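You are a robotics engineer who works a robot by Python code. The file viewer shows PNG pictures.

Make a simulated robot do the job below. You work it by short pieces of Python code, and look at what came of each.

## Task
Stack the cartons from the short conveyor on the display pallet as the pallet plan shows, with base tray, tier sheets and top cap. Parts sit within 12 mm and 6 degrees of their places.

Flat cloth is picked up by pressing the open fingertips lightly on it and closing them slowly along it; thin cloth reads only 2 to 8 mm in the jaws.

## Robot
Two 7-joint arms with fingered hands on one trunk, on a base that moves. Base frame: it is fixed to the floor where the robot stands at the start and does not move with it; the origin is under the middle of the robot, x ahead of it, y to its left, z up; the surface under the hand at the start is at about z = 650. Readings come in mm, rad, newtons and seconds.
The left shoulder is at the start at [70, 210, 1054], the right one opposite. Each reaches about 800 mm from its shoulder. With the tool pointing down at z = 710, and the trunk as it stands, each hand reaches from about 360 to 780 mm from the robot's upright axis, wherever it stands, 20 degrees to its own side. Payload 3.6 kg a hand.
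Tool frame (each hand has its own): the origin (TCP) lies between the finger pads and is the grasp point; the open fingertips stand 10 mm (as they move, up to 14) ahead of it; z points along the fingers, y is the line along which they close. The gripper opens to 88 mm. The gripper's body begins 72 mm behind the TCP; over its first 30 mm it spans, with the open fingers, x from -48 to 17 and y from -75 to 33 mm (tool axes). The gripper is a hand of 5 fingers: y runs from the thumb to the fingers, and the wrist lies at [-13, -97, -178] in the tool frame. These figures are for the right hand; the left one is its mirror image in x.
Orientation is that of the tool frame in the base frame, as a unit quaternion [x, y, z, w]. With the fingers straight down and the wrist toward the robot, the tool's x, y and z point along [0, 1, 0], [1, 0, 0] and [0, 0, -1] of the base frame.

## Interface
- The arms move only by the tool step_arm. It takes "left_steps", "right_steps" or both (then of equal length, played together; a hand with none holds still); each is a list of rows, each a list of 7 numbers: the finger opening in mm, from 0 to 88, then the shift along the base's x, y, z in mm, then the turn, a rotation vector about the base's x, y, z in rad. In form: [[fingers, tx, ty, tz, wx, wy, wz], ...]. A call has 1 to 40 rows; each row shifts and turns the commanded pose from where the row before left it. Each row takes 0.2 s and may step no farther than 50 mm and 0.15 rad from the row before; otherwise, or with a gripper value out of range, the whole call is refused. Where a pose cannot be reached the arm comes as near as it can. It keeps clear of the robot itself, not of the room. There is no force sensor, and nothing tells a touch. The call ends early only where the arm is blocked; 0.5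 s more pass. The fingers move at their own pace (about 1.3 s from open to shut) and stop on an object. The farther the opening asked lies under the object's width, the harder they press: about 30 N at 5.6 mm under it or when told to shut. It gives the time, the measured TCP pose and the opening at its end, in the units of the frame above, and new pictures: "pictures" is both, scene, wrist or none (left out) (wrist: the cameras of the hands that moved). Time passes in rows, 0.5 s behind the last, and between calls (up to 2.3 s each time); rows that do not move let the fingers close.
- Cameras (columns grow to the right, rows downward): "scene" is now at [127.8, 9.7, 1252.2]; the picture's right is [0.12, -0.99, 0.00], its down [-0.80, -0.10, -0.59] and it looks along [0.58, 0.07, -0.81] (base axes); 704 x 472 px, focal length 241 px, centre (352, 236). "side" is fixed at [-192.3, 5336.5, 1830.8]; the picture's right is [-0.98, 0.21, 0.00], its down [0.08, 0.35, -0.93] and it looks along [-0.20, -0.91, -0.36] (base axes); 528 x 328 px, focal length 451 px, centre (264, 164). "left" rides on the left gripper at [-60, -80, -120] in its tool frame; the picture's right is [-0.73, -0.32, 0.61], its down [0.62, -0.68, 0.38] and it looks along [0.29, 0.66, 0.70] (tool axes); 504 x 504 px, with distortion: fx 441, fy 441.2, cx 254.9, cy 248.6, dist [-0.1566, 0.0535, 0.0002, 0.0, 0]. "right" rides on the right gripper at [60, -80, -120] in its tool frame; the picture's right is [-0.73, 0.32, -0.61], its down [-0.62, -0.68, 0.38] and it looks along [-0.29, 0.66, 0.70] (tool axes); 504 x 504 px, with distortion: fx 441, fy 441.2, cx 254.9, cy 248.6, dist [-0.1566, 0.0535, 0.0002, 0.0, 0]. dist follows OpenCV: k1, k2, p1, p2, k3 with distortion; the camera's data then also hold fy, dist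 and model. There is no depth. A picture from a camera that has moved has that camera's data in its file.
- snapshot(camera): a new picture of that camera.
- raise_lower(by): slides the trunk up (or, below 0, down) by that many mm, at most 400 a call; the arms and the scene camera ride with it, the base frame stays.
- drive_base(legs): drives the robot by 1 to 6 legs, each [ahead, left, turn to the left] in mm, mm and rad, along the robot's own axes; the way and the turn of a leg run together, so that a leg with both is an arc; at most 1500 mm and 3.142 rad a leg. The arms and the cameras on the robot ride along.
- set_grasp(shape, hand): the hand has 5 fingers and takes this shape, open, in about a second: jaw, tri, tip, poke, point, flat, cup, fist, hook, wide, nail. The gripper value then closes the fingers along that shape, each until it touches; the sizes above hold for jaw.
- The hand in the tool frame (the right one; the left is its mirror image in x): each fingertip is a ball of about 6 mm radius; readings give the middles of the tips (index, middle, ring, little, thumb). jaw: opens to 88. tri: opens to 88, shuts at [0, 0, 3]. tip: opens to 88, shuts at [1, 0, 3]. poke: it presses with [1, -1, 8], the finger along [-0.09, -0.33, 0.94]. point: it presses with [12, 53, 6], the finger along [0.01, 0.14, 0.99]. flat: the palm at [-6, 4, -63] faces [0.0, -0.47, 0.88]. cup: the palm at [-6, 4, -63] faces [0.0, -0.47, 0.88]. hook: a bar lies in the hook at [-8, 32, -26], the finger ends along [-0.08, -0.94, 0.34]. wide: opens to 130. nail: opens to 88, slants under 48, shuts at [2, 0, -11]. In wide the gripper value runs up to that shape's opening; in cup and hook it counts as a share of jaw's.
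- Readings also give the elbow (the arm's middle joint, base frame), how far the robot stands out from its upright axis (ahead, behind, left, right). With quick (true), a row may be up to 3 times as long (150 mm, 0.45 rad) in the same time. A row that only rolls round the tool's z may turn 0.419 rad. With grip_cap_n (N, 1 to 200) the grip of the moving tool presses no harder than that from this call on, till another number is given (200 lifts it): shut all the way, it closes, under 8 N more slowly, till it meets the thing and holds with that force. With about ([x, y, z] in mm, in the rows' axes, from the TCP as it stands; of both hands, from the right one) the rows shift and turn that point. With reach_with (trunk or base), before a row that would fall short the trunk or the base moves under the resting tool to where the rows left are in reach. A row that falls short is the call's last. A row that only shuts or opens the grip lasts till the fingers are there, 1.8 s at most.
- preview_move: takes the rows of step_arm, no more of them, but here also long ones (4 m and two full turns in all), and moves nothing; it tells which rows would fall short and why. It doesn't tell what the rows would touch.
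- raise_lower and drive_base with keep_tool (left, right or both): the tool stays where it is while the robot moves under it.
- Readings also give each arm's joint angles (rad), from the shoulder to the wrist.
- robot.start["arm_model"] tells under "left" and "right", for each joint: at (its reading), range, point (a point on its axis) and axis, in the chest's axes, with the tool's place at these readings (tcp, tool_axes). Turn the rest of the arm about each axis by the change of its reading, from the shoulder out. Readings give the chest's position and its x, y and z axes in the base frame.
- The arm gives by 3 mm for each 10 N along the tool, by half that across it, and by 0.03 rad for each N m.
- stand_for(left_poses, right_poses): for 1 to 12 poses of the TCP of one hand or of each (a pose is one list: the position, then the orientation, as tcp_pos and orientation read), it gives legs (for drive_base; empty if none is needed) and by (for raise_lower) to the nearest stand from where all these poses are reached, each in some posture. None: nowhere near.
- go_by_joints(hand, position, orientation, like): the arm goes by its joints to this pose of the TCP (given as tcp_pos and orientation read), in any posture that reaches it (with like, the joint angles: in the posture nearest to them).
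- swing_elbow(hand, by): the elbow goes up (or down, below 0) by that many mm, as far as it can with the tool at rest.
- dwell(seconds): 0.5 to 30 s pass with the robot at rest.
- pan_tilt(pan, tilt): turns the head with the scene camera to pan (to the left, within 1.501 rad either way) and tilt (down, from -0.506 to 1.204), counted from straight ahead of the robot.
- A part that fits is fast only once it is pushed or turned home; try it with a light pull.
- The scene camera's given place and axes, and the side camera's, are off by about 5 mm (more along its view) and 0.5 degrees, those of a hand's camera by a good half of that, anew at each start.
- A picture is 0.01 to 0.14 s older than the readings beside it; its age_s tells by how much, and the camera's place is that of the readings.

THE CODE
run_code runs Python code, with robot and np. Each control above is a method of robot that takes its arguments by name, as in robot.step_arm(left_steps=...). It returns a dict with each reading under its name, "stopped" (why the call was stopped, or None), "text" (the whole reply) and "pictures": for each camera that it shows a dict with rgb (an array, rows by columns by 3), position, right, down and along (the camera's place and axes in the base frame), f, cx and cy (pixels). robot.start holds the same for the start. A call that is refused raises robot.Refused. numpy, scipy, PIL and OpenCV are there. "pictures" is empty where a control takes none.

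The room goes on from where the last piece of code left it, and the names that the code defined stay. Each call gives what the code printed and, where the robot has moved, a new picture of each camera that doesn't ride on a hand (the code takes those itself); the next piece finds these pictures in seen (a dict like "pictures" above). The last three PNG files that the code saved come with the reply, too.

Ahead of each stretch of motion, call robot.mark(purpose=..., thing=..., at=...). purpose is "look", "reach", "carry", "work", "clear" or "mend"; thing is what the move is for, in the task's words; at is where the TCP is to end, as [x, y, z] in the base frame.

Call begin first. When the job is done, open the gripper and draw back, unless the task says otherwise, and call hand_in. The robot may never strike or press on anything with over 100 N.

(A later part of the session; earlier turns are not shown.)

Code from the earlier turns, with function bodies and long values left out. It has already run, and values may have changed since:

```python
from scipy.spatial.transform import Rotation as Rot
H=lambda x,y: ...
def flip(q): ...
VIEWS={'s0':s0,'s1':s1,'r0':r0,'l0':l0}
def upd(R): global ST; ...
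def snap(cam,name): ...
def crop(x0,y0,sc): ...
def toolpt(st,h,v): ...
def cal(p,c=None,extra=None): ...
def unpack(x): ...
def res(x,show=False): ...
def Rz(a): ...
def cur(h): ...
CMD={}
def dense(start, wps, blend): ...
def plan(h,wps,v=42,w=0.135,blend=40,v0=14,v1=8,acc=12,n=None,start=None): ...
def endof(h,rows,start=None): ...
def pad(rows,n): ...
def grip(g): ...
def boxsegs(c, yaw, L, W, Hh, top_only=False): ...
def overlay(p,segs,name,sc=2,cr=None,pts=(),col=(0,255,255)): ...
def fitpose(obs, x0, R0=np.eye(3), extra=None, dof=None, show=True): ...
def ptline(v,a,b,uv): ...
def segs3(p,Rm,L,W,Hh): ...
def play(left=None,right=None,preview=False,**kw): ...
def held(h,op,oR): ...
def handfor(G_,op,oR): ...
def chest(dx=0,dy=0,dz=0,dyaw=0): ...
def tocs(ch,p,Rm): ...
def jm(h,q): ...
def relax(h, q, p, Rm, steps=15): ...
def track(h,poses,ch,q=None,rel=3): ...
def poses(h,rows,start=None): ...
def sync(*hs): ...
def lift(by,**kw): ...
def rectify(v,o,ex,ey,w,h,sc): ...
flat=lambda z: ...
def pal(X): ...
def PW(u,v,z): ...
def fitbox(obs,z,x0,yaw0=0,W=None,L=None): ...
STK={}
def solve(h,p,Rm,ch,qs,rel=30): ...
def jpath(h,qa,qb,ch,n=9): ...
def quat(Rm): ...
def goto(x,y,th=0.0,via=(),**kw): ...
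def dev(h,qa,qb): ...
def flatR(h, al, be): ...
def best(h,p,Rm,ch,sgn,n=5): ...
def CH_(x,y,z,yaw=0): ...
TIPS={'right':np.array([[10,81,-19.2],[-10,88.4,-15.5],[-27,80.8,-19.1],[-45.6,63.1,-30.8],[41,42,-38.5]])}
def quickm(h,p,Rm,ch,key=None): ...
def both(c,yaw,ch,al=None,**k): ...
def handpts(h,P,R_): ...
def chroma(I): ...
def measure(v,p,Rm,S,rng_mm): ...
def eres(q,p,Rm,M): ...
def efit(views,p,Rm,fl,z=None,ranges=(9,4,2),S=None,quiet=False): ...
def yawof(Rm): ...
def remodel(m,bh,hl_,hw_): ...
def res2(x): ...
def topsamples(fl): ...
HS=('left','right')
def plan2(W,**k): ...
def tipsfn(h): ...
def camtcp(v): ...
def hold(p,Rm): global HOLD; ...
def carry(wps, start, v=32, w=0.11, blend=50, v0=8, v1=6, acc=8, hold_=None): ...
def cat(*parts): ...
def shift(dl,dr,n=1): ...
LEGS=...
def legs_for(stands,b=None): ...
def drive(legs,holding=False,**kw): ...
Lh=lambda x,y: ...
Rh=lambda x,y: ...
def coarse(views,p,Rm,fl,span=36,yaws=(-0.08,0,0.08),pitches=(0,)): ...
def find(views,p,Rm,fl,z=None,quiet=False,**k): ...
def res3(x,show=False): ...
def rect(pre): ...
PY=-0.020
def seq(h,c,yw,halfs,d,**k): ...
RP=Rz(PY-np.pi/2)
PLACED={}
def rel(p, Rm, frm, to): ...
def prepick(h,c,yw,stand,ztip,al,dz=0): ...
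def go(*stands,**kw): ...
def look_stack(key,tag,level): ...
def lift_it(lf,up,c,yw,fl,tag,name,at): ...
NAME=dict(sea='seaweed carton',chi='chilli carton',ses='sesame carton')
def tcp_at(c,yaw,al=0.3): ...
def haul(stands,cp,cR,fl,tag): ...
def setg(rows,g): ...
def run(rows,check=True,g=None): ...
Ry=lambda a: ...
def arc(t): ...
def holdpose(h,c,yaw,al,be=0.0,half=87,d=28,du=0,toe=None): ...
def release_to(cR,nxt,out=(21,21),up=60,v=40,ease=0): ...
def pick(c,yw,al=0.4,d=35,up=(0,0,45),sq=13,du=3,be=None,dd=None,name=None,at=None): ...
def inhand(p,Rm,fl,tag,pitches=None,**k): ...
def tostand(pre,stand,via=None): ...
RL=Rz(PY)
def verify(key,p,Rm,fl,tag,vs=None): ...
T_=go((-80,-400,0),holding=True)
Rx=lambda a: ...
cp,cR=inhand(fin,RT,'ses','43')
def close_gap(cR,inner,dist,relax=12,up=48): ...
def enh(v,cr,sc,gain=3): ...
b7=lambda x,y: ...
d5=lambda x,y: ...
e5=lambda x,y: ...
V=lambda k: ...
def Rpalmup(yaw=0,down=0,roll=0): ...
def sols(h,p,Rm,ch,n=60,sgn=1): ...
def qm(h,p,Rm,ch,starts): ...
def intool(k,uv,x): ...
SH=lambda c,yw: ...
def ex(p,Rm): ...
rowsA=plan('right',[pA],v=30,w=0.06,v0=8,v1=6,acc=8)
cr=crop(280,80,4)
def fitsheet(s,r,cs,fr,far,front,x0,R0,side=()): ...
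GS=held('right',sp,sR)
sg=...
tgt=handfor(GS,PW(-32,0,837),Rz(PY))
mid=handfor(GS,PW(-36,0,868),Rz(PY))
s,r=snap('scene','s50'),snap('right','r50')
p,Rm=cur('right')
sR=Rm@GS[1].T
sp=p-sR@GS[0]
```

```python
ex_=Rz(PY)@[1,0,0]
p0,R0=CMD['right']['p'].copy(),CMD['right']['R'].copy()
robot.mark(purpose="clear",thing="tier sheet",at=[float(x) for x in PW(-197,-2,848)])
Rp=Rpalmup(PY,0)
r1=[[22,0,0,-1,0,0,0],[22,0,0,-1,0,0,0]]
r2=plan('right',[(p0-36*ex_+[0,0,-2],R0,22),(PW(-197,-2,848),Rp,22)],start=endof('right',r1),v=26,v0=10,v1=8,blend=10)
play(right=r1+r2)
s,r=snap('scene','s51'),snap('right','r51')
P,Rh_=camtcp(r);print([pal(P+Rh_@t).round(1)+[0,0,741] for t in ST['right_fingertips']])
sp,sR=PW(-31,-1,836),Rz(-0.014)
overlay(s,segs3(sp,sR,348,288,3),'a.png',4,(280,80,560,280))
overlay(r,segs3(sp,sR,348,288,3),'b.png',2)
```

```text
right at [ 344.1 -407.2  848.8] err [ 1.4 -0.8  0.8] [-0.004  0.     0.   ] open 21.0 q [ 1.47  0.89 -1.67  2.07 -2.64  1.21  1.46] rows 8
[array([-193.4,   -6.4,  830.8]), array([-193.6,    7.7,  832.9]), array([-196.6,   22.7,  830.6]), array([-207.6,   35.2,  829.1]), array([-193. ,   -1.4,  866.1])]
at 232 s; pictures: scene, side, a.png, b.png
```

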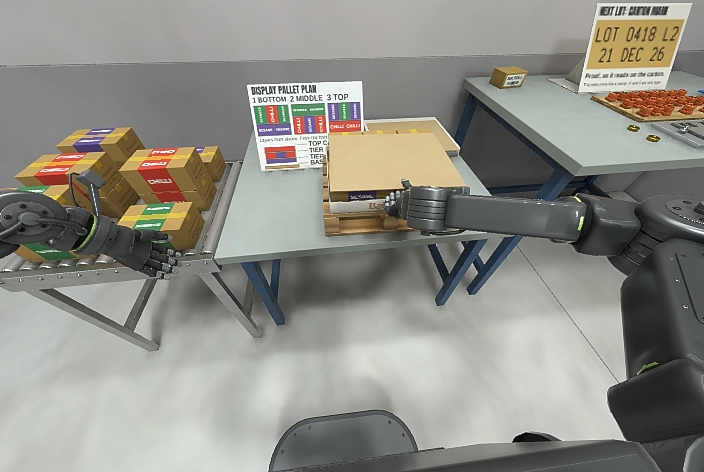

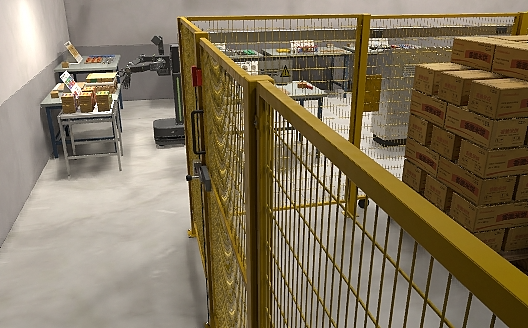

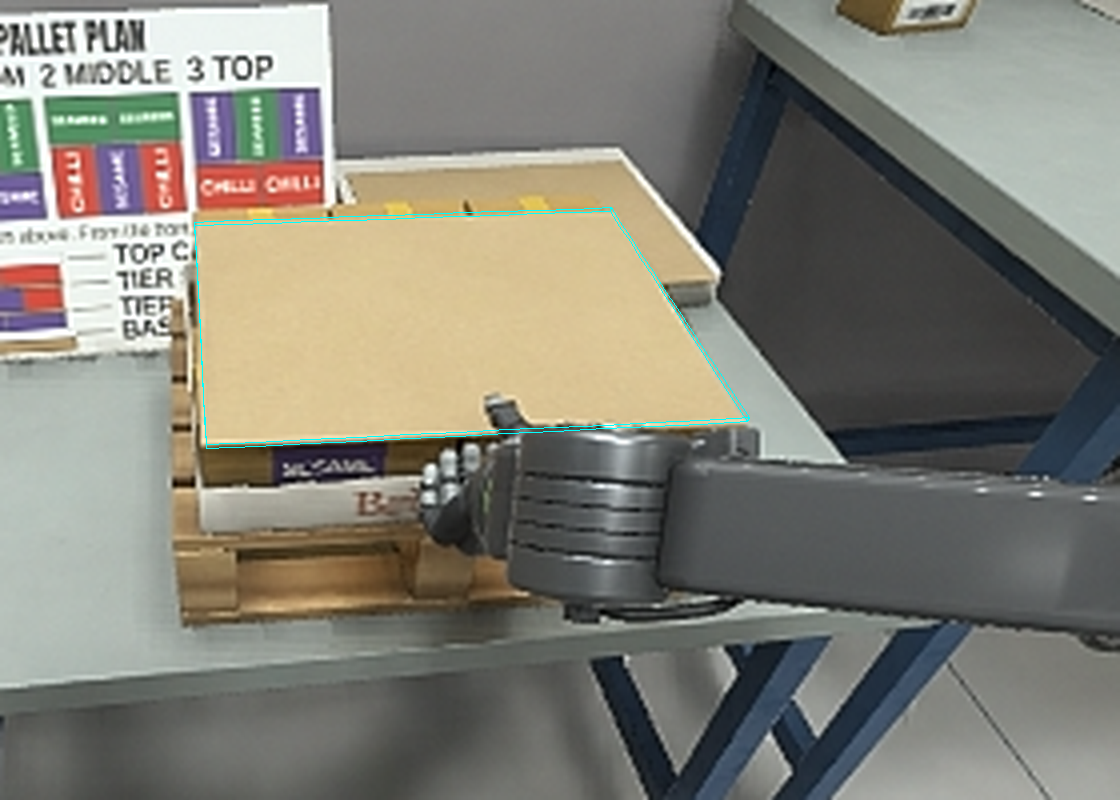

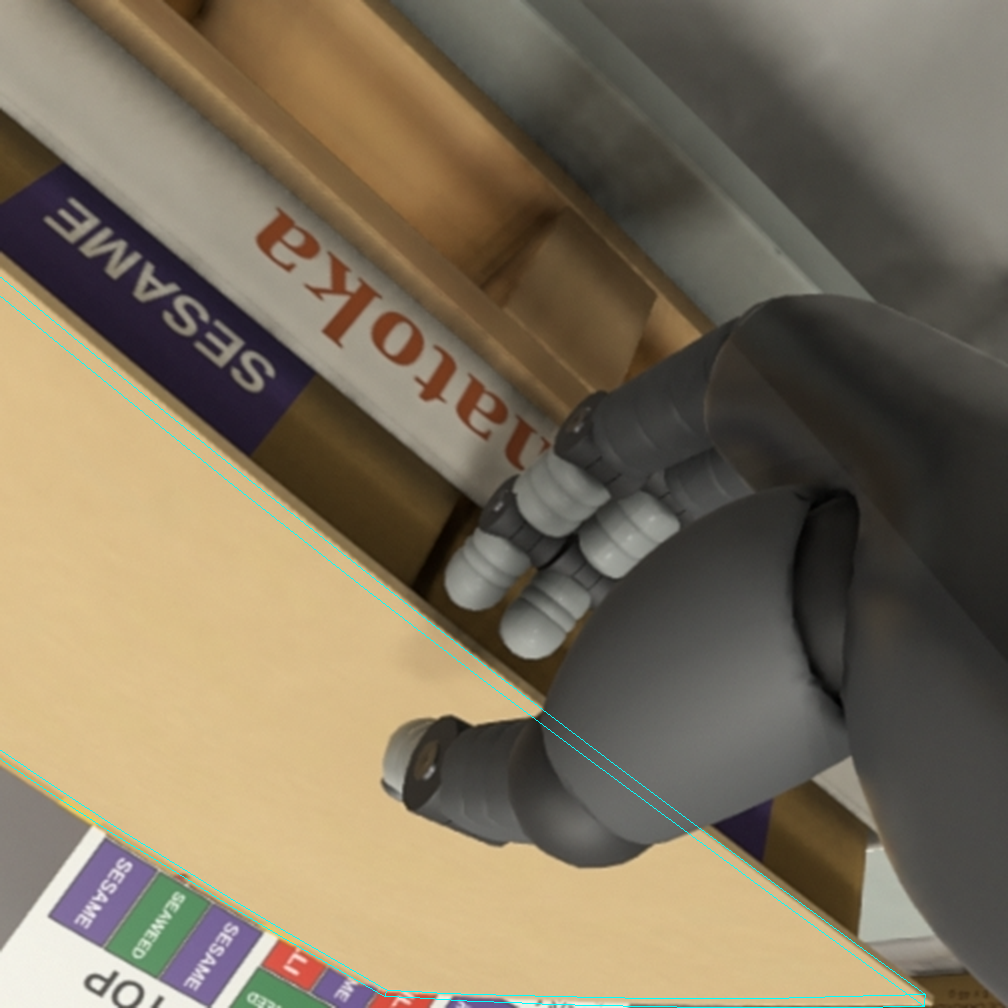

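```python
p0=CMD['right']['p'].copy()
robot.mark(purpose="work",thing="tier sheet",at=[float(x) for x in p0+42*ex_+[0,0,4]])
rows=[[22,*map(float,d*ex_+[0,0,z]),0,0,0] for d,z in ((6,4),(10,0),(11,0),(9,0),(6,0))]
play(right=rows)
s,r=snap('scene','s52'),snap('right','r52')
P,Rh_=camtcp(r);print([pal(P+Rh_@t).round(1)+[0,0,741] for t in ST['right_fingertips']])
sp,sR=PW(0,0,836),Rz(PY)
overlay(s,segs3(sp,sR,348,288,3),'a.png',4,(280,80,560,280))
overlay(r,segs3(sp,sR,348,288,3),'b.png',2)
```

```text
right at [ 384.9 -406.7  853.1] err [0.2 0.5 1.1] [-0.002  0.    -0.002] open 19.7 q [ 1.53  0.83 -1.71  1.91 -2.58  1.12  1.41] rows 5
[array([-152.3,   -5.8,  837.1]), array([-152.5,    8.4,  837.5]), array([-155.5,   23.5,  835.2]), array([-166.5,   35.9,  833.7]), array([-151.8,   -0.7,  870.7])]
at 234 s; pictures: scene, side, a.png, b.png
```

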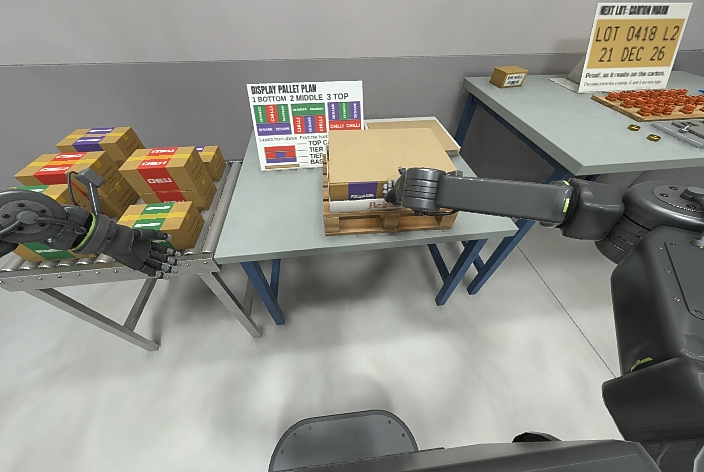

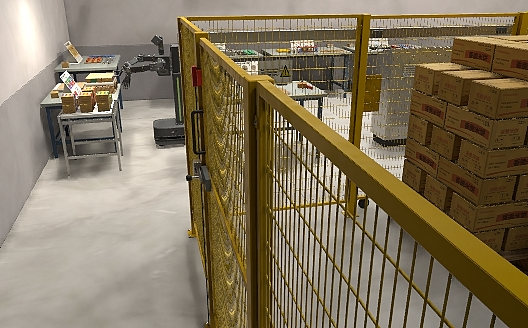

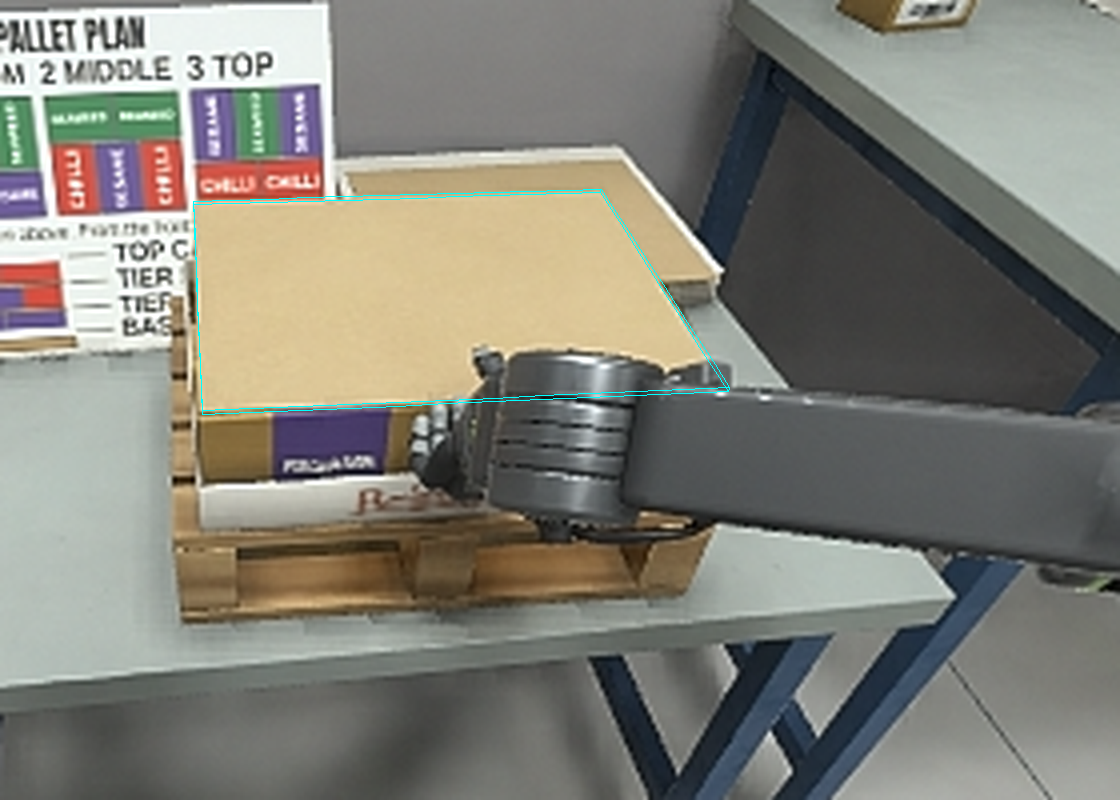

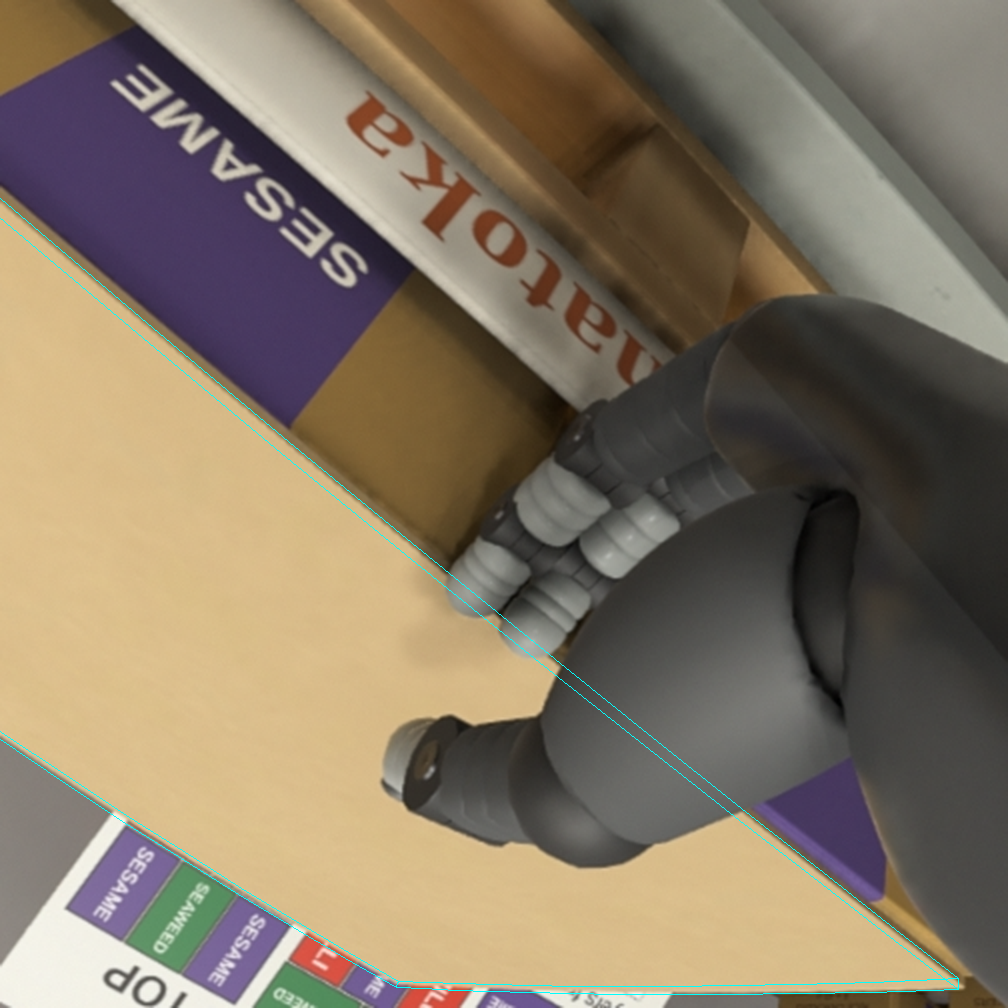

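```python
print(STK,NAME,RP,RL)
c,yw=STK['chiR'];c=np.array([c[0],c[1],821.2])
for z in (1200,1230,1260):
    for st in [(35,135),(35,180),(20,135)]:
        print(z,st,both(c,yw,CH_(*st,z),0.4,d=35),both(c+[-20,0,140],yw,CH_(*st,z),0.4,d=35))
t=PW(-58.5,-117.3,921)
for z in (1230,1260,1290):
  for dx in (-470,-500,-530):
    print(z,dx,[(dy,yaw,both(t,PY-np.pi/2,CH_(t[0]+dx,t[1]+dy,z,yaw),0.4,d=35),both(t+[0,0,45],PY-np.pi/2,CH_(t[0]+dx,t[1]+dy,z,yaw),0.4,d=35)) for dy,yaw in ((170,-0.6),(230,-0.65),(230,-0.8))])
```

```text
{'sesR': (array([756.966, 272.881, 822.515]), 0.021443610643361248), 'chiR': (array([591.932, 271.369, 821.264]), np.float64(0.021946567478937803)), 'seaR': (array([426.46 , 266.424, 820.674]), 0.023022351307816977), 'seaL': (array([421.792, 524.95 , 905.966]), np.float64(0.040807471725944504)), 'chiL': (array([585.905, 529.282, 908.465]), 0.041683230188515205), 'sesL': (array([750.329, 532.928, 906.998]), 0.04119167124348884)} {'sea': 'seaweed carton', 'chi': 'chilli carton', 'ses': 'sesame carton'} [[-0.02  1.    0.  ]
 [-1.   -0.02  0.  ]
 [ 0.    0.    1.  ]] [[ 1.    0.02  0.  ]
 [-0.02  1.    0.  ]
 [ 0.    0.    1.  ]]
1200 (35, 135) [0.65, 0.59] [0.43, 0.45]
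1200 (35, 180) [0.64, 0.59] [0.43, 0.44]
1200 (20, 135) [0.64, 0.61] [0.42, 0.45]
1230 (35, 135) [0.7, 0.63] [0.48, 0.46]
1230 (35, 180) [0.69, 0.63] [0.47, 0.46]
1230 (20, 135) [0.69, 0.63] [0.47, 0.47]
1260 (35, 135) [0.75, 0.6] [0.53, 0.48]
1260 (35, 180) [0.75, 0.62] [0.51, 0.48]
1260 (20, 135) [0.74, 0.6] [0.52, 0.49]
1230 -470 [(170, -0.6, [0.25, 0.14], [0.23, 0.16]), (230, -0.65, [0.24, 0.25], [0.23, 0.26]), (230, -0.8, [0.24, 0.16], [0.21, 0.16])]
1230 -500 [(170, -0.6, [0.21, 0.14], [0.19, 0.15]), (230, -0.65, [0.21, 0.23], [0.19, 0.24]), (230, -0.8, [0.22, 0.13], [0.2, 0.13])]
1230 -530 [(170, -0.6, [0.16, 0.12], [0.15, 0.13]), (230, -0.65, [0.14, 0.21], [0.13, 0.21]), (230, -0.8, [0.19, 0.1], [0.17, 0.1])]
1260 -470 [(170, -0.6, [0.23, 0.13], [0.24, 0.15]), (230, -0.65, [0.24, 0.24], [0.24, 0.25]), (230, -0.8, [0.26, 0.15], [0.23, 0.16])]
1260 -500 [(170, -0.6, [0.2, 0.13], [0.2, 0.14]), (230, -0.65, [0.19, 0.23], [0.2, 0.24]), (230, -0.8, [0.22, 0.13], [0.22, 0.13])]
1260 -530 [(170, -0.6, [0.16, 0.12], [0.16, 0.12]), (230, -0.65, [0.13, 0.21], [0.14, 0.21]), (230, -0.8, [0.18, 0.1], [0.18, 0.1])]
1290 -470 [(170, -0.6, [0.25, 0.14], [0.23, 0.14]), (230, -0.65, [0.25, 0.23], [0.23, 0.25]), (230, -0.8, [0.28, 0.16], [0.25, 0.15])]
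1290 -500 [(170, -0.6, [0.2, 0.13], [0.22, 0.13]), (230, -0.65, [0.19, 0.23], [0.21, 0.23]), (230, -0.8, [0.24, 0.13], [0.21, 0.13])]
1290 -530 [(170, -0.6, [0.15, 0.12], [0.16, 0.12]), (230, -0.65, [0.11, 0.21], [0.14, 0.21]), (230, -0.8, [0.18, 0.1], [0.2, 0.1])]
at 234 s; pictures: none, as the robot has not moved
```

```python
stand=(35,135,0)
nx={h:prepick(h,c+[-40,0,0],yw,stand,760,0.4) for h in HS}
for h in HS: print(h,nx[h][0].round(),(nx[h][0]+TIPS[h]@nx[h][1].T).round().tolist())
p0=CMD['right']['p'].copy()
W={'right':[(p0-55*ex_+[0,0,0],CMD['right']['R']),(p0-110*ex_+[0,40,10],None),nx['right']],'left':[nx['left']]}
W['right']=[(p0-50*ex_,CMD['right']['R']),nx['right']]
rows=plan2(W,v=40,blend=30)
print(len(rows['right']))
for h in HS:
    t=track(h,poses(h,rows[h]),chest());print(h,t[:2],t[2][-1].round(2))
for p,Rm in poses('right',rows['right']): print(p.round(),(p+Rm@[-13,-97,-178]).round(),(p+Rm@[-10,22,5]).round(),(p+Rm@[60,-80,-120]).round())
R=robot.preview_move(left_steps=rows['left'],right_steps=rows['right']);print(R['text'][:300])
```

```text
left [255. -17. 829.] [[287.0, 40.0, 776.0], [272.0, 39.0, 760.0], [252.0, 38.0, 761.0], [227.0, 39.0, 773.0], [293.0, 42.0, 821.0]]
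right [ 258. -138.  829.] [[292.0, -193.0, 776.0], [278.0, -193.0, 760.0], [258.0, -193.0, 761.0], [233.0, -195.0, 773.0], [299.0, -195.0, 821.0]]
16
left (np.float64(0.0), np.float64(0.44)) [ 1.61  1.23 -1.72  2.01 -1.56  0.88 -0.87]
right (np.float64(0.0), np.float64(0.24)) [ 1.78  0.39 -1.92  1.85 -1.84  0.79 -0.06]
[ 371. -407.  852.] [ 194. -390.  949.] [ 377. -397.  830.] [ 250. -465.  932.]
[ 347. -405.  852.] [ 169. -389.  949.] [ 352. -395.  830.] [ 226. -463.  932.]
[ 329. -384.  850.] [ 150. -382.  948.] [ 333. -375.  828.] [ 214. -451.  934.]
[ 322. -362.  848.] [ 145. -375.  947.] [ 325. -353.  825.] [ 217. -436.  936.]
[ 316. -340.  846.] [ 142. -368.  947.] [ 318. -333.  823.] [ 220. -421.  939.]
[ 310. -319.  844.] [ 141. -362.  948.] [ 311. -313.  821.] [ 224. -405.  943.]
[ 304. -298.  843.] [ 141. -354.  950.] [ 304. -293.  819.] [ 229. -388.  946.]
[ 298. -278.  841.] [ 143. -346.  953.] [ 298. -274.  817.] [ 235. -370.  950.]
[ 292. -257.  839.] [ 147. -337.  956.] [ 291. -255.  815.] [ 241. -350.  954.]
[ 286. -237.  837.] [ 152. -326.  960.] [ 285. -236.  813.] [ 246. -329.  957.]
[ 281. -216.  836.] [ 157. -314.  964.] [ 279. -217.  811.] [ 252. -305.  960.]
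[ 274. -194.  834.] [ 164. -299.  968.] [ 273. -197.  809.] [ 256. -279.  964.]
[ 268. -172.  832.] [ 171. -281.  973.] [ 267. -176.  807.] [ 261. -252.  966.]
[ 263. -154.  830.] [ 177. -265.  977.] [ 262. -159.  806.] [ 263. -228.  968.]
[ 260. -142.  829.] [ 180. -254.  979.] [ 259. -148.  805.] [ 264. -212.  969.]
[ 258. -138.  829.] [ 182. -250.  980.] [ 258. -143.  805.] [ 265. -206.  969.]
every row is in reach
left fingertips at the last pose, as now bent (base frame): [[287.0, 41.0, 776.0], [273.0, 42.0, 760.0], [252.0, 40.0, 760.0], [227.0, 39.0, 773.0], [294.0, 43.0, 821.0]]
right fingertips at the last pose, as now bent (base frame): [[270.0, -143.0, 818.0], [257.0, -143.0, 812.0
at 234 s; pictures: scene, side
```

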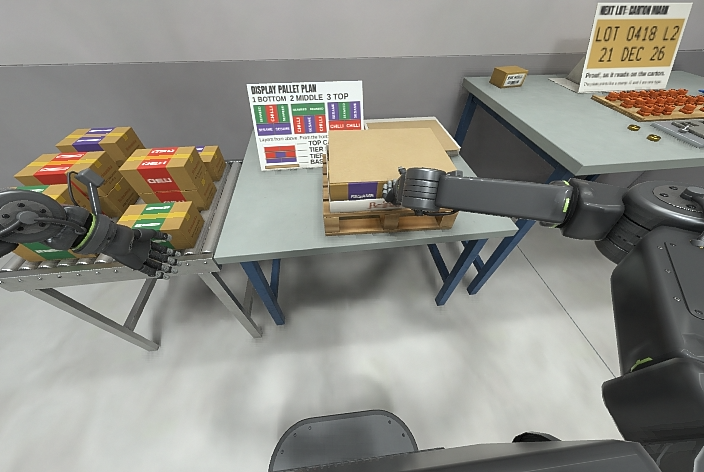

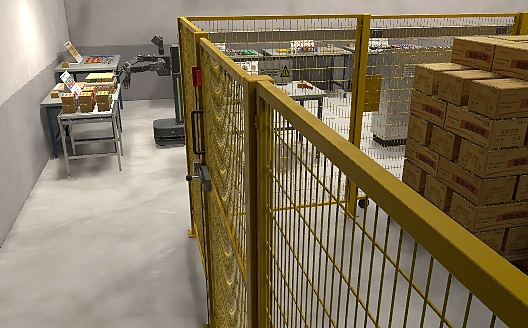

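```python
nx={h:prepick(h,c+[-40,0,0],yw,stand,700,0.4) for h in HS}
W={'right':[(p0-50*ex_,CMD['right']['R']),nx['right']],'left':[nx['left']]}
rows=plan2(W,v=42,blend=30)
robot.mark(purpose="clear",thing="tier sheet",at=[float(x) for x in nx['right'][0]])
run(rows)
robot.mark(purpose="reach",thing="chilli carton",at=[float(x) for x in tcp_at(c,yw,0.4)])
upd(robot.set_grasp(shape='flat',hand='right'));print(ST['right_opening'],ST['left_opening'],ST['right_fingertips'])
lift(1260-ST['chest position'][2])
s=snap('scene','s53')
overlay(s,segs3(PW(0,0,836),Rz(PY),348,288,3),'a.png',4,(280,120,560,320))
print(legs_for([stand]))
```

```text
left at [255.5 -15.9 769.3] err [0.2 1.1 0.5] [-0.004  0.003 -0.005] open 0.0 q [ 1.8   1.17 -2.14  1.97 -1.58  0.63 -0.87] rows 16
right at [ 259.3 -137.8  769.7] err [ 1.1 -0.3  0.9] [0.001 0.    0.002] open 20.4 q [ 1.75  0.34 -2.06  1.82 -1.99  0.65  0.07] rows 16
80.7 0.0 [[10.4, 78.5, -18.9], [-9.9, 82.0, -10.8], [-27.5, 79.5, -16.9], [-43.7, 57.7, -24.7], [39.3, 44.5, -38.3]]
chest [-248.0, -214.4, 1259.5]
([[288.1986166665645, 348.9245339998758, -0.004]], np.float64(70.0))
at 242 s; pictures: scene, side, a.png
```

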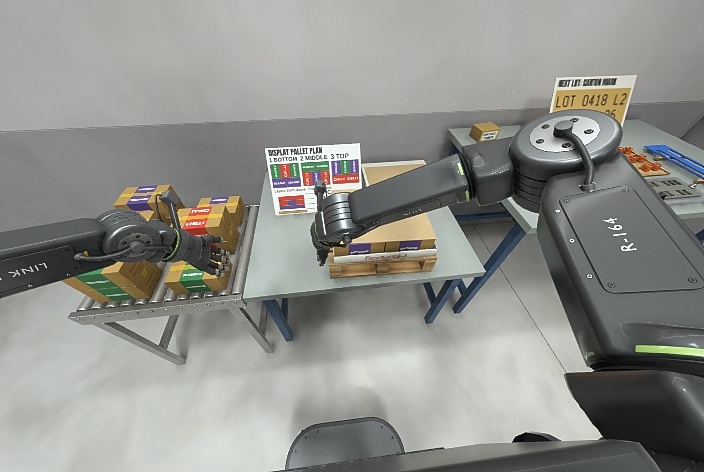

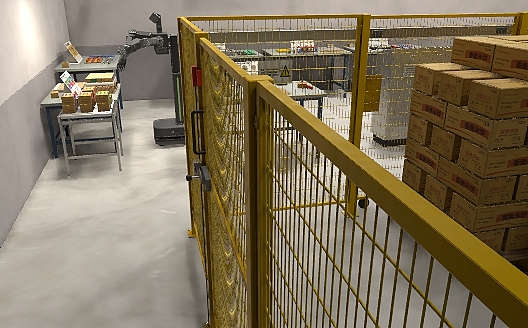

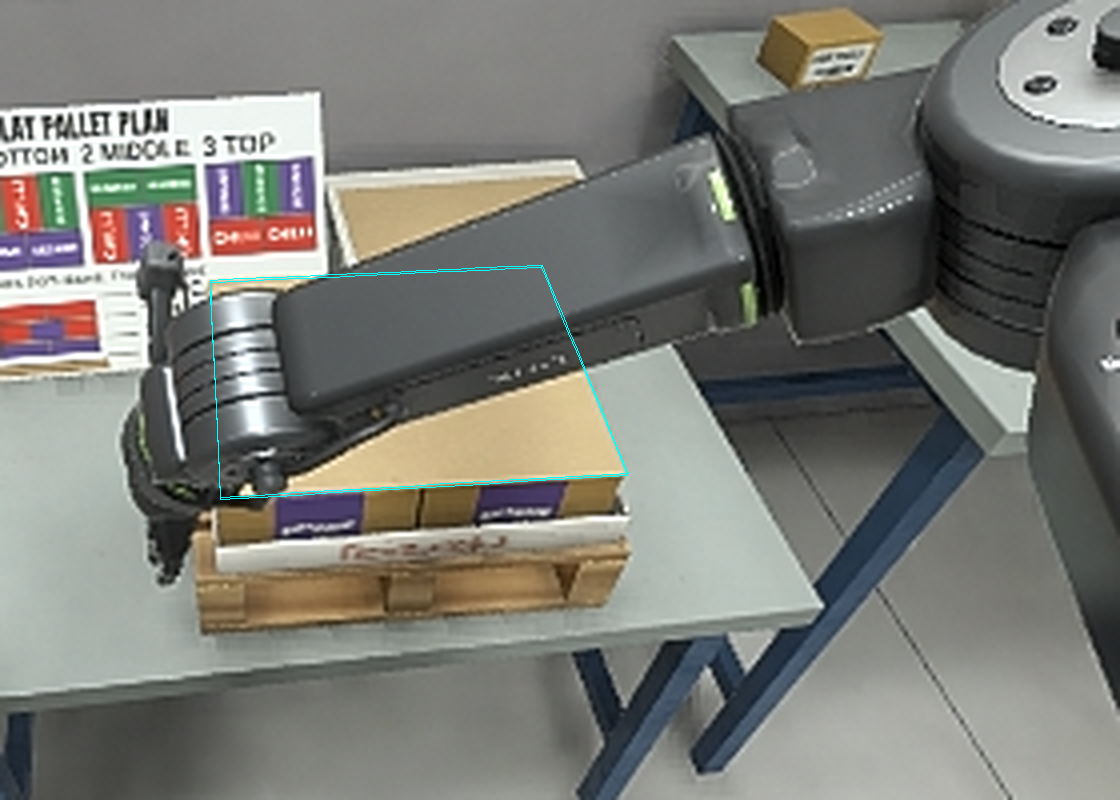

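```python
go(stand)
c,yw=look_stack('chiR','54',2)
print(ST['right_fingertips'],ST['right_opening'])
for k in 'lr': overlay(VIEWS[k+'54'],segs3(c,Rz(yw),172,113,85),k+'.png',1)
```

```text
clearance 70
base [36.8, 131.5, 0.001] t 245.5
  fit n [91, 67, 75] median res 0.39
chiR [590.9 270.1 822.6] [0.022 0.002 0.001] vs [-1.  -1.3  1.4]
[[10.0, 81.0, -20.5], [-9.0, 86.4, -12.9], [-26.6, 80.1, -17.1], [-45.7, 64.4, -31.1], [34.3, 47.8, -39.6]] 0.1
at 245 s; pictures: scene, side, l.png, r.png
```

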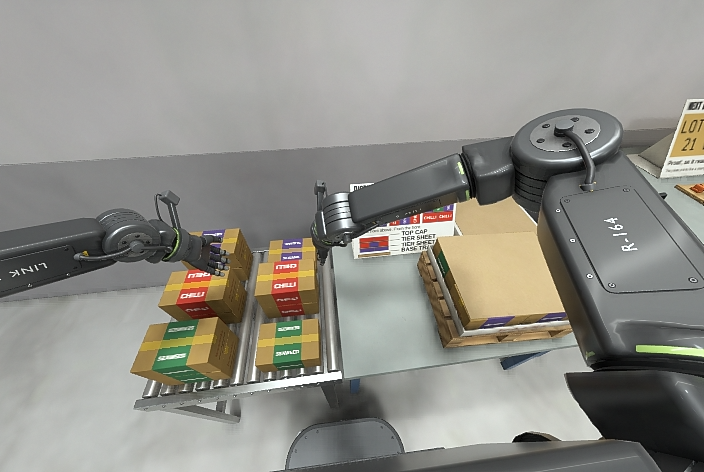

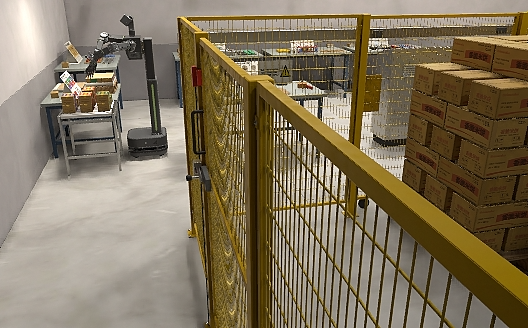

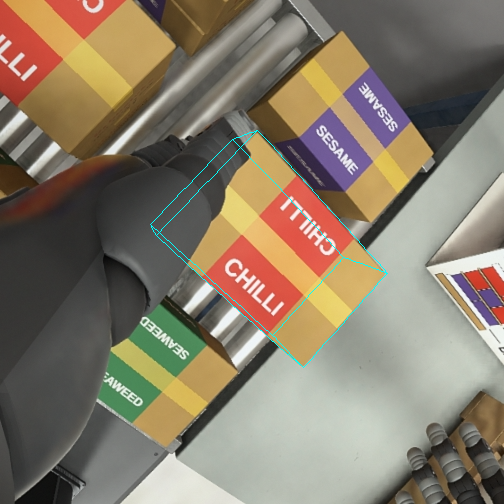

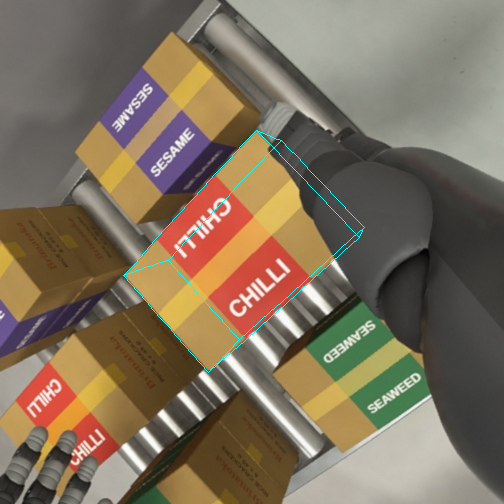

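```python
print(TIPS);print(ST['left_fingertips'],ST['right_fingertips'],CMD['left']['g'],CMD['right']['g'])
for k in ['l30','l35','l40','l42','l44','r30','r35','r40','r42','r44']:
    if k in VIEWS: print(k,VIEWS[k]['state'][VIEWS[k]['cam']+'_fingertips'][:4])
```

```text
{'right': array([[ 10. ,  80.9, -20. ],
       [ -9.6,  88.5, -15.7],
       [-27.3,  81. , -19.4],
       [-45.9,  63.1, -30.7],
       [ 34. ,  47. , -40.3]]), 'left': array([[-10. ,  80.9, -20. ],
       [  9.6,  88.5, -15.7],
       [ 27.3,  81. , -19.4],
       [ 45.9,  63.1, -30.7],
       [-34. ,  47. , -40.3]])}
[[-9.8, 80.9, -19.8], [8.7, 90.1, -17.2], [27.9, 82.3, -20.2], [46.5, 63.2, -29.6], [-34.0, 46.7, -40.7]] [[10.0, 81.0, -20.5], [-9.0, 86.4, -12.9], [-26.6, 80.1, -17.1], [-45.7, 64.4, -31.1], [34.3, 47.8, -39.6]] 0.0 22.0
l30 [[-9.5, 80.0, -20.4], [8.5, 86.7, -13.3], [27.0, 80.9, -19.6], [46.7, 62.7, -30.9]]
l35 [[-9.9, 81.3, -20.3], [9.2, 89.6, -15.9], [27.1, 82.1, -20.0], [46.0, 64.4, -31.5]]
l40 [[-10.3, 80.5, -20.9], [9.1, 86.7, -13.8], [27.0, 83.2, -19.6], [45.8, 63.7, -30.6]]
l42 [[-9.5, 79.6, -20.5], [8.8, 89.6, -16.0], [27.7, 82.1, -18.9], [46.1, 62.8, -30.3]]
l44 [[-9.8, 80.9, -19.8], [9.9, 86.6, -12.4], [27.9, 82.3, -20.2], [44.8, 62.1, -27.7]]
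r30 [[10.1, 81.0, -20.2], [-8.5, 88.3, -15.4], [-27.8, 82.5, -20.4], [-45.9, 63.1, -31.1]]
r35 [[9.9, 81.0, -20.1], [-8.3, 86.5, -14.4], [-27.8, 82.0, -19.4], [-45.9, 65.2, -32.0]]
r40 [[10.3, 80.2, -20.5], [-9.0, 89.5, -16.3], [-26.7, 81.9, -20.1], [-45.3, 63.5, -30.2]]
r42 [[9.8, 81.6, -20.6], [-8.9, 88.2, -15.8], [-27.8, 81.5, -20.6], [-46.0, 63.9, -30.8]]
r44 [[9.8, 81.6, -20.6], [-9.2, 90.0, -16.7], [-27.9, 82.2, -20.5], [-46.0, 63.9, -30.8]]
at 245 s; pictures: none, as the robot has not moved
```

```python
def pstand(t,dx=-470,dy=230,yaw=-0.65): return (float(t[0]+dx),float(t[1]+dy),yaw)
tg=PW(-58.5,-117.3,921);st=pstand(tg);print(st,legs_for([st]))
assert legs_for([st])[1]>52
cp,cR=pick(c,yw,0.4,35,(-20,0,140),name=NAME['chi'],at=tcp_at(tg,PY-np.pi/2,0.4))
T_=go(st,holding=True);cp,cR=T_(cp,cR)
cp,cR=inhand(cp,cR,'chi','55');hold(cp,cR)
```

```text
(8.865856006877266, -294.40661878042965, -0.65) ([[111.27213697298606, -419.9616992798581, -0.651]], np.float64(41.87132447180963))
Traceback (most recent call last):
  File "code100", line 3, in <module>
    assert legs_for([st])[1]>52
           ^^^^^^^^^^^^^^^^^^^^
AssertionError
at 245 s; pictures: none, as the robot has not moved
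```

```python
for dx,dy,ya in [(-470,230,-0.65),(-500,230,-0.65),(-500,230,-0.6),(-500,250,-0.55),(-480,250,-0.55),(-520,230,-0.6),(-490,230,-0.55)]:
    st=pstand(tg,dx,dy,ya);print(dx,dy,ya,round(legs_for([st])[1]),both(tg,PY-np.pi/2,CH_(st[0],st[1],1260,ya),0.4,d=35))
st=pstand(tg)
for v_ in [(20,0,-0.1),(0,50,0),(10,-50,-0.2),(0,0,-0.2)]: print(v_,legs_for([v_,st]))
print(LEGS)
```

```text
-470 230 -0.65 42 [0.24, 0.24]
-500 230 -0.65 48 [0.19, 0.23]
-500 230 -0.6 51 [0.18, 0.25]
-500 250 -0.55 53 [0.12, 0.27]
-480 250 -0.55 49 [0.18, 0.26]
-520 230 -0.6 54 [0.12, 0.25]
-490 230 -0.55 51 [0.18, 0.25]
(20, 0, -0.1) ([[-10.277197671843568, -132.2263839488009, -0.101], [98.71213913542476, -281.56118294315274, -0.55]], np.float64(68.22635339559554))
(0, 50, 0) ([[-36.84074693333328, -81.48159320833322, -0.001], [120.48363467889877, -329.31297728700235, -0.65]], np.float64(68.22635339559554))
(10, -50, -0.2) ([[-8.652537943809842, -183.57336226827385, -0.201], [100.58723813766811, -225.02537889849174, -0.45]], np.float64(66.76792606523972))
(0, 0, -0.2) ([[-23.595013715412417, -134.73184633343726, -0.201], [130.56597061240834, -266.805738264962, -0.45]], np.float64(68.22635339559554))
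[[ 330.  158.]
 [ 330.  190.]
 [ 322.  625.]
 [ 322.  660.]
 [ 382.   52.]
 [ 382.   90.]
 [ 403. -750.]
 [ 403. -785.]
 [ 450.   52.]
 [ 520.   52.]
 [ 470. -750.]]
at 245 s; pictures: none, as the robot has not moved
```

```python
def goto(st,vias=None,**k):
    if legs_for([st])[1]>54: return go(st,**k)
    b=np.array(ST['robot x, y, heading']);best=None
    for v_ in vias or [(x,y,t) for x in (40,25,10,-10,-30) for y in (-100,-50,0,60,150) for t in (0,-0.1,-0.2,-0.3)]:
        if not min(b[1],st[1])<v_[1]<max(b[1],st[1]): continue
        lg,cl=legs_for([v_,st]);cost=sum(np.hypot(np.hypot(l[0],l[1]),500*l[2]) for l in lg)
        if cl>60 and (best is None or cost<best[0]): best=(cost,v_)
    print('via',best);return go(best[1],st,**k)
cp,cR=pick(c,yw,0.4,35,(-20,0,140),name=NAME['chi'],at=tcp_at(tg,PY-np.pi/2,0.4))
T_=goto(st,holding=True);cp,cR=T_(cp,cR)
cp,cR=inhand(cp,cR,'chi','55');hold(cp,cR)
```

```text
left at [581.  299.3 856. ] err [-0.   6.2 -0.4] [ 0.024 -0.     0.004] open 0.0 q [ 1.37  0.83 -2.12  1.56 -1.79  0.32 -0.74] rows 10
right at [583.5 238.8 854.2] err [ 1.4 -7.8 -2.2] [-0.023 -0.002 -0.002] open 0.1 q [ 1.31  0.12 -2.05  1.28 -2.14  0.53 -0.09] rows 10
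left at [562.3 299.2 995.9] err [ 1.3  6.1 -0.5] [ 0.028 -0.     0.001] open 0.0 q [ 1.69  1.05 -2.07  1.93 -1.74  0.62 -0.69] rows 7
right at [564.  239.1 994.5] err [ 1.9 -7.5 -1.9] [-0.024 -0.    -0.006] open 0.1 q [ 1.6   0.26 -1.95  1.67 -2.01  0.75 -0.01] rows 7
via (np.float64(538.9881590361218), (25, 0, -0.2))
clearance 61
base [8.3, -301.3, -0.651] t 254.1
t 254.1 carton [ 516.4 -512.5  958.5] ypr [-0.627  0.013  0.019] vs expected [-0.6  2.8 -4.1] n [73, 69]
  left [[22, 89, -16], [8, 89, -32], [-12, 89, -32], [-38, 89, -19]]
  right [[22, -89, -15], [9, -90, -30], [-12, -88, -31], [-37, -87, -18]]
at 254 s; pictures: scene, side
```

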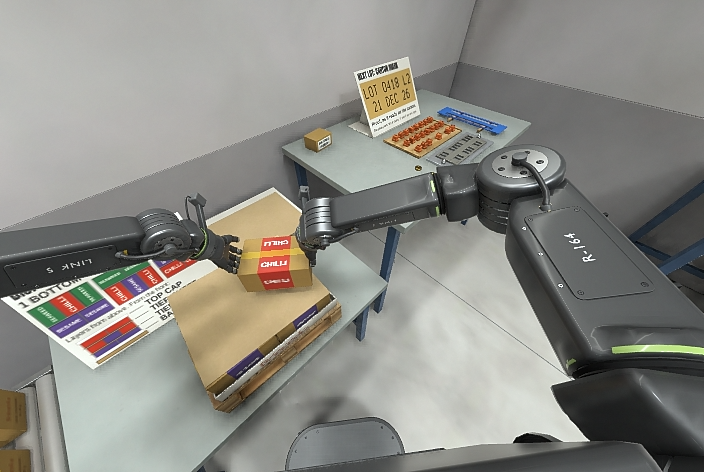

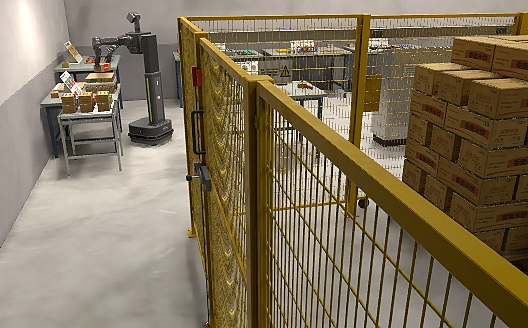

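```python
def setdown(cp,cR,tg,Rt,fl,tag,above=26,via=(),side=(0,0),sink=1.0):
    off=Rz(PY)@[side[0],side[1],0]
    run(carry(list(via)+[(tg+off+[0,0,above],Rt)],(cp,cR),v=32,blend=40),g=0)
    cp,cR=inhand(tg+off+[0,0,above],Rt,fl,tag);hold(cp,cR)
    e=Rot.from_matrix(Rt.T@cR).as_rotvec();print('off',pal(cp).round(1)-pal(tg+off).round(1),e.round(3))
    assert np.linalg.norm(e)<0.12 and np.linalg.norm((cp-tg-off)[:2])<10
    return cp,cR
def lower(cp,cR,tg,Rt,side=(0,0),sink=1.0,zmid=12):
    off=Rz(PY)@[side[0],side[1],0]
    wp=[(tg+off+[0,0,zmid],Rt)]+([(tg+off*0.5+[0,0,4],Rt)] if np.any(off) else [])+[(tg-[0,0,sink],Rt)]
    run(carry(wp,(cp,cR),v=20,blend=6,v0=7,v1=4,acc=5),g=0)
    return tg,Rt
tg=PW(-58.5,-118,921)
cp,cR=setdown(cp,cR,tg,RP,'chi','56')
cp,cR=lower(cp,cR,tg,RP)
cp,cR=inhand(cp,cR,'chi','57');print(pal(cp))
```

```text
left at [ 509.8 -510.6  984.6] err [8.7 7.2 0.2] [-0.002 -0.034  0.014] open 0.0 q [ 1.46  0.74 -1.77  1.32 -0.99  1.11 -2.22] rows 13
right at [ 446.5 -510.5  984.1] err [-8.1  6.3 -1.2] [0.    0.024 0.   ] open 0.1 q [ 1.6  -0.05 -1.96  1.74 -2.14  1.43  1.22] rows 13
t 257.4 carton [ 476.1 -522.4  946.3] ypr [-1.586 -0.007  0.001] vs expected [-2.8  2.7 -0.7] n [70, 72]
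  left [[22, 90, -13], [8, 90, -29], [-12, 90, -30], [-38, 90, -17]]
  right [[21, -88, -15], [8, -90, -30], [-12, -89, -30], [-38, -90, -17]]
off [-2.8  2.6 25.3] [ 0.001 -0.007  0.005]
left at [ 510.6 -513.7  959.6] err [6.7 7.2 1.5] [-0.002 -0.028  0.012] open 80.3 q [ 1.42  0.69 -1.8   1.24 -0.96  1.09 -2.28] rows 4
right at [ 450.6 -513.9  957.3] err [-6.8  5.8 -1.7] [-0.001  0.028  0.003] open 80.6 q [ 1.5  -0.04 -1.95  1.68 -2.22  1.43  1.19] rows 4
t 258.9 carton [ 480.4 -525.2  919.7] ypr [-1.588 -0.002 -0.001] vs expected [ 1.6 -0.1 -1.3] n [71, 74]
  left [[21, 92, -11], [7, 93, -28], [-12, 91, -27], [-39, 92, -14]]
  right [[23, -91, -12], [8, -90, -28], [-12, -90, -28], [-37, -89, -17]]
[ -56.922 -118.051  178.694]
at 259 s; pictures: scene, side
```

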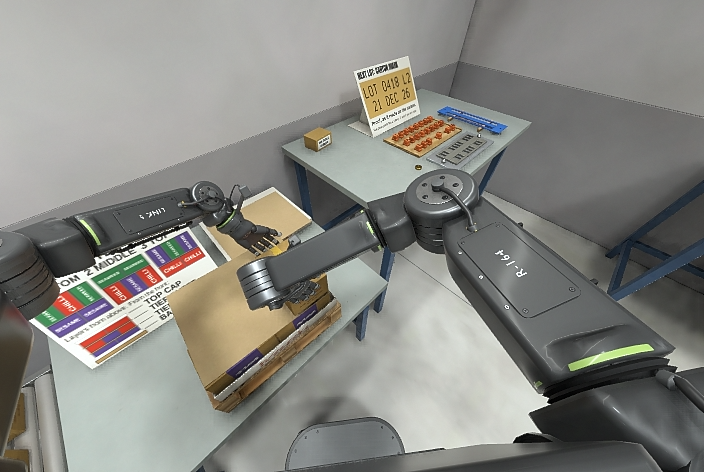

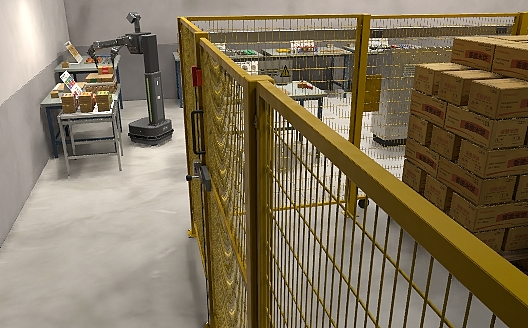

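```python
c,yw=STK['sesL'];c=np.array([c[0],c[1],821.2])
for z in (1170,1200,1230,1260):
    for st in [(40,520),(40,470),(40,420)]:
        print(z,st,round(legs_for([(st[0],st[1],0)],(st[0],st[1]-100,0))[1]),both(c,yw,CH_(*st,z),0.45,d=35),both(c+[-170,0,140],yw,CH_(*st,z),0.45,d=35))
t=PW(-58.5,0,921)
for z in (1170,1200,1230):
    st=pstand(t);print(z,both(t,PY-np.pi/2,CH_(st[0],st[1],z,st[2]),0.45,d=35),both(t+[0,0,40],PY-np.pi/2,CH_(st[0],st[1],z,st[2]),0.45,d=35))
```

```text
1170 (40, 520) 57 [0.62, 0.6] [0.41, 0.42]
1170 (40, 470) 66 [0.6, 0.5] [0.41, 0.43]
1170 (40, 420) 68 [0.58, 0.28] [0.41, 0.44]
1200 (40, 520) 57 [0.66, 0.57] [0.43, 0.45]
1200 (40, 470) 66 [0.64, 0.41] [0.44, 0.45]
1200 (40, 420) 68 [0.61, -1.0] [0.46, 0.45]
1230 (40, 520) 57 [0.62, 0.35] [0.46, 0.48]
1230 (40, 470) 66 [0.65, -1.0] [0.48, 0.47]
1230 (40, 420) 68 [0.63, -1.0] [0.51, 0.46]
1260 (40, 520) 57 [0.37, -1.0] [0.49, 0.51]
1260 (40, 470) 66 [0.44, -1.0] [0.53, 0.49]
1260 (40, 420) 68 [0.39, -1.0] [0.56, 0.48]
1170 [0.23, 0.23] [0.21, 0.24]
1200 [0.24, 0.22] [0.22, 0.23]
1230 [0.24, 0.21] [0.24, 0.22]
at 259 s; pictures: none, as the robot has not moved
```

```python
stand=(40,500,0)
nx={h:prepick(h,c+[-120,0,0],yw,stand,960,0.45) for h in HS}
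robot.mark(purpose="clear",thing="chilli carton",at=[float(x) for x in nx['right'][0]])
release_to(cR,nx,out=(22,22),ease=2,up=70)
verify('L2R',cp,cR,'chi','58')
s=VIEWS['s58'];overlay(s,segs3(PW(0,0,836),Rz(PY),348,288,3)+segs3(PLACED['L2R'][0],PLACED['L2R'][1],172,113,85),'a.png',4,(140,200,420,420))
robot.mark(purpose="reach",thing="sesame carton",at=[float(x) for x in tcp_at(c,yw,0.45)])
goto(stand)
lift(1200-ST['chest position'][2])
c,yw=look_stack('sesL','59',2)
```

```text
left at [ 523.8 -572.1 1029.7] err [-0.2  5.6  1.9] [ 0.005 -0.004 -0.003] open 0.0 q [ 1.83  0.74 -2.17  1.78 -1.7   0.53 -0.5 ] rows 13
right at [ 453.3 -671.6 1028.9] err [-1.7  4.9  1.1] [ 0.001 -0.001  0.004] open 80.6 q [ 1.82  0.55 -2.17  1.69 -1.63  0.48 -0.49] rows 13
L2R chi [ -57.8 -119. ] yaw 0.006
via None
Traceback (most recent call last):
  File "code105", line 8, in <module>
    goto(stand)
    ~~~~^^^^^^^
  File "code102", line 8, in goto
    print('via',best);return go(best[1],st,**k)
                                ~~~~^^^
TypeError: 'NoneType' object is not subscriptable
at 262 s; pictures: scene, side, a.png
```

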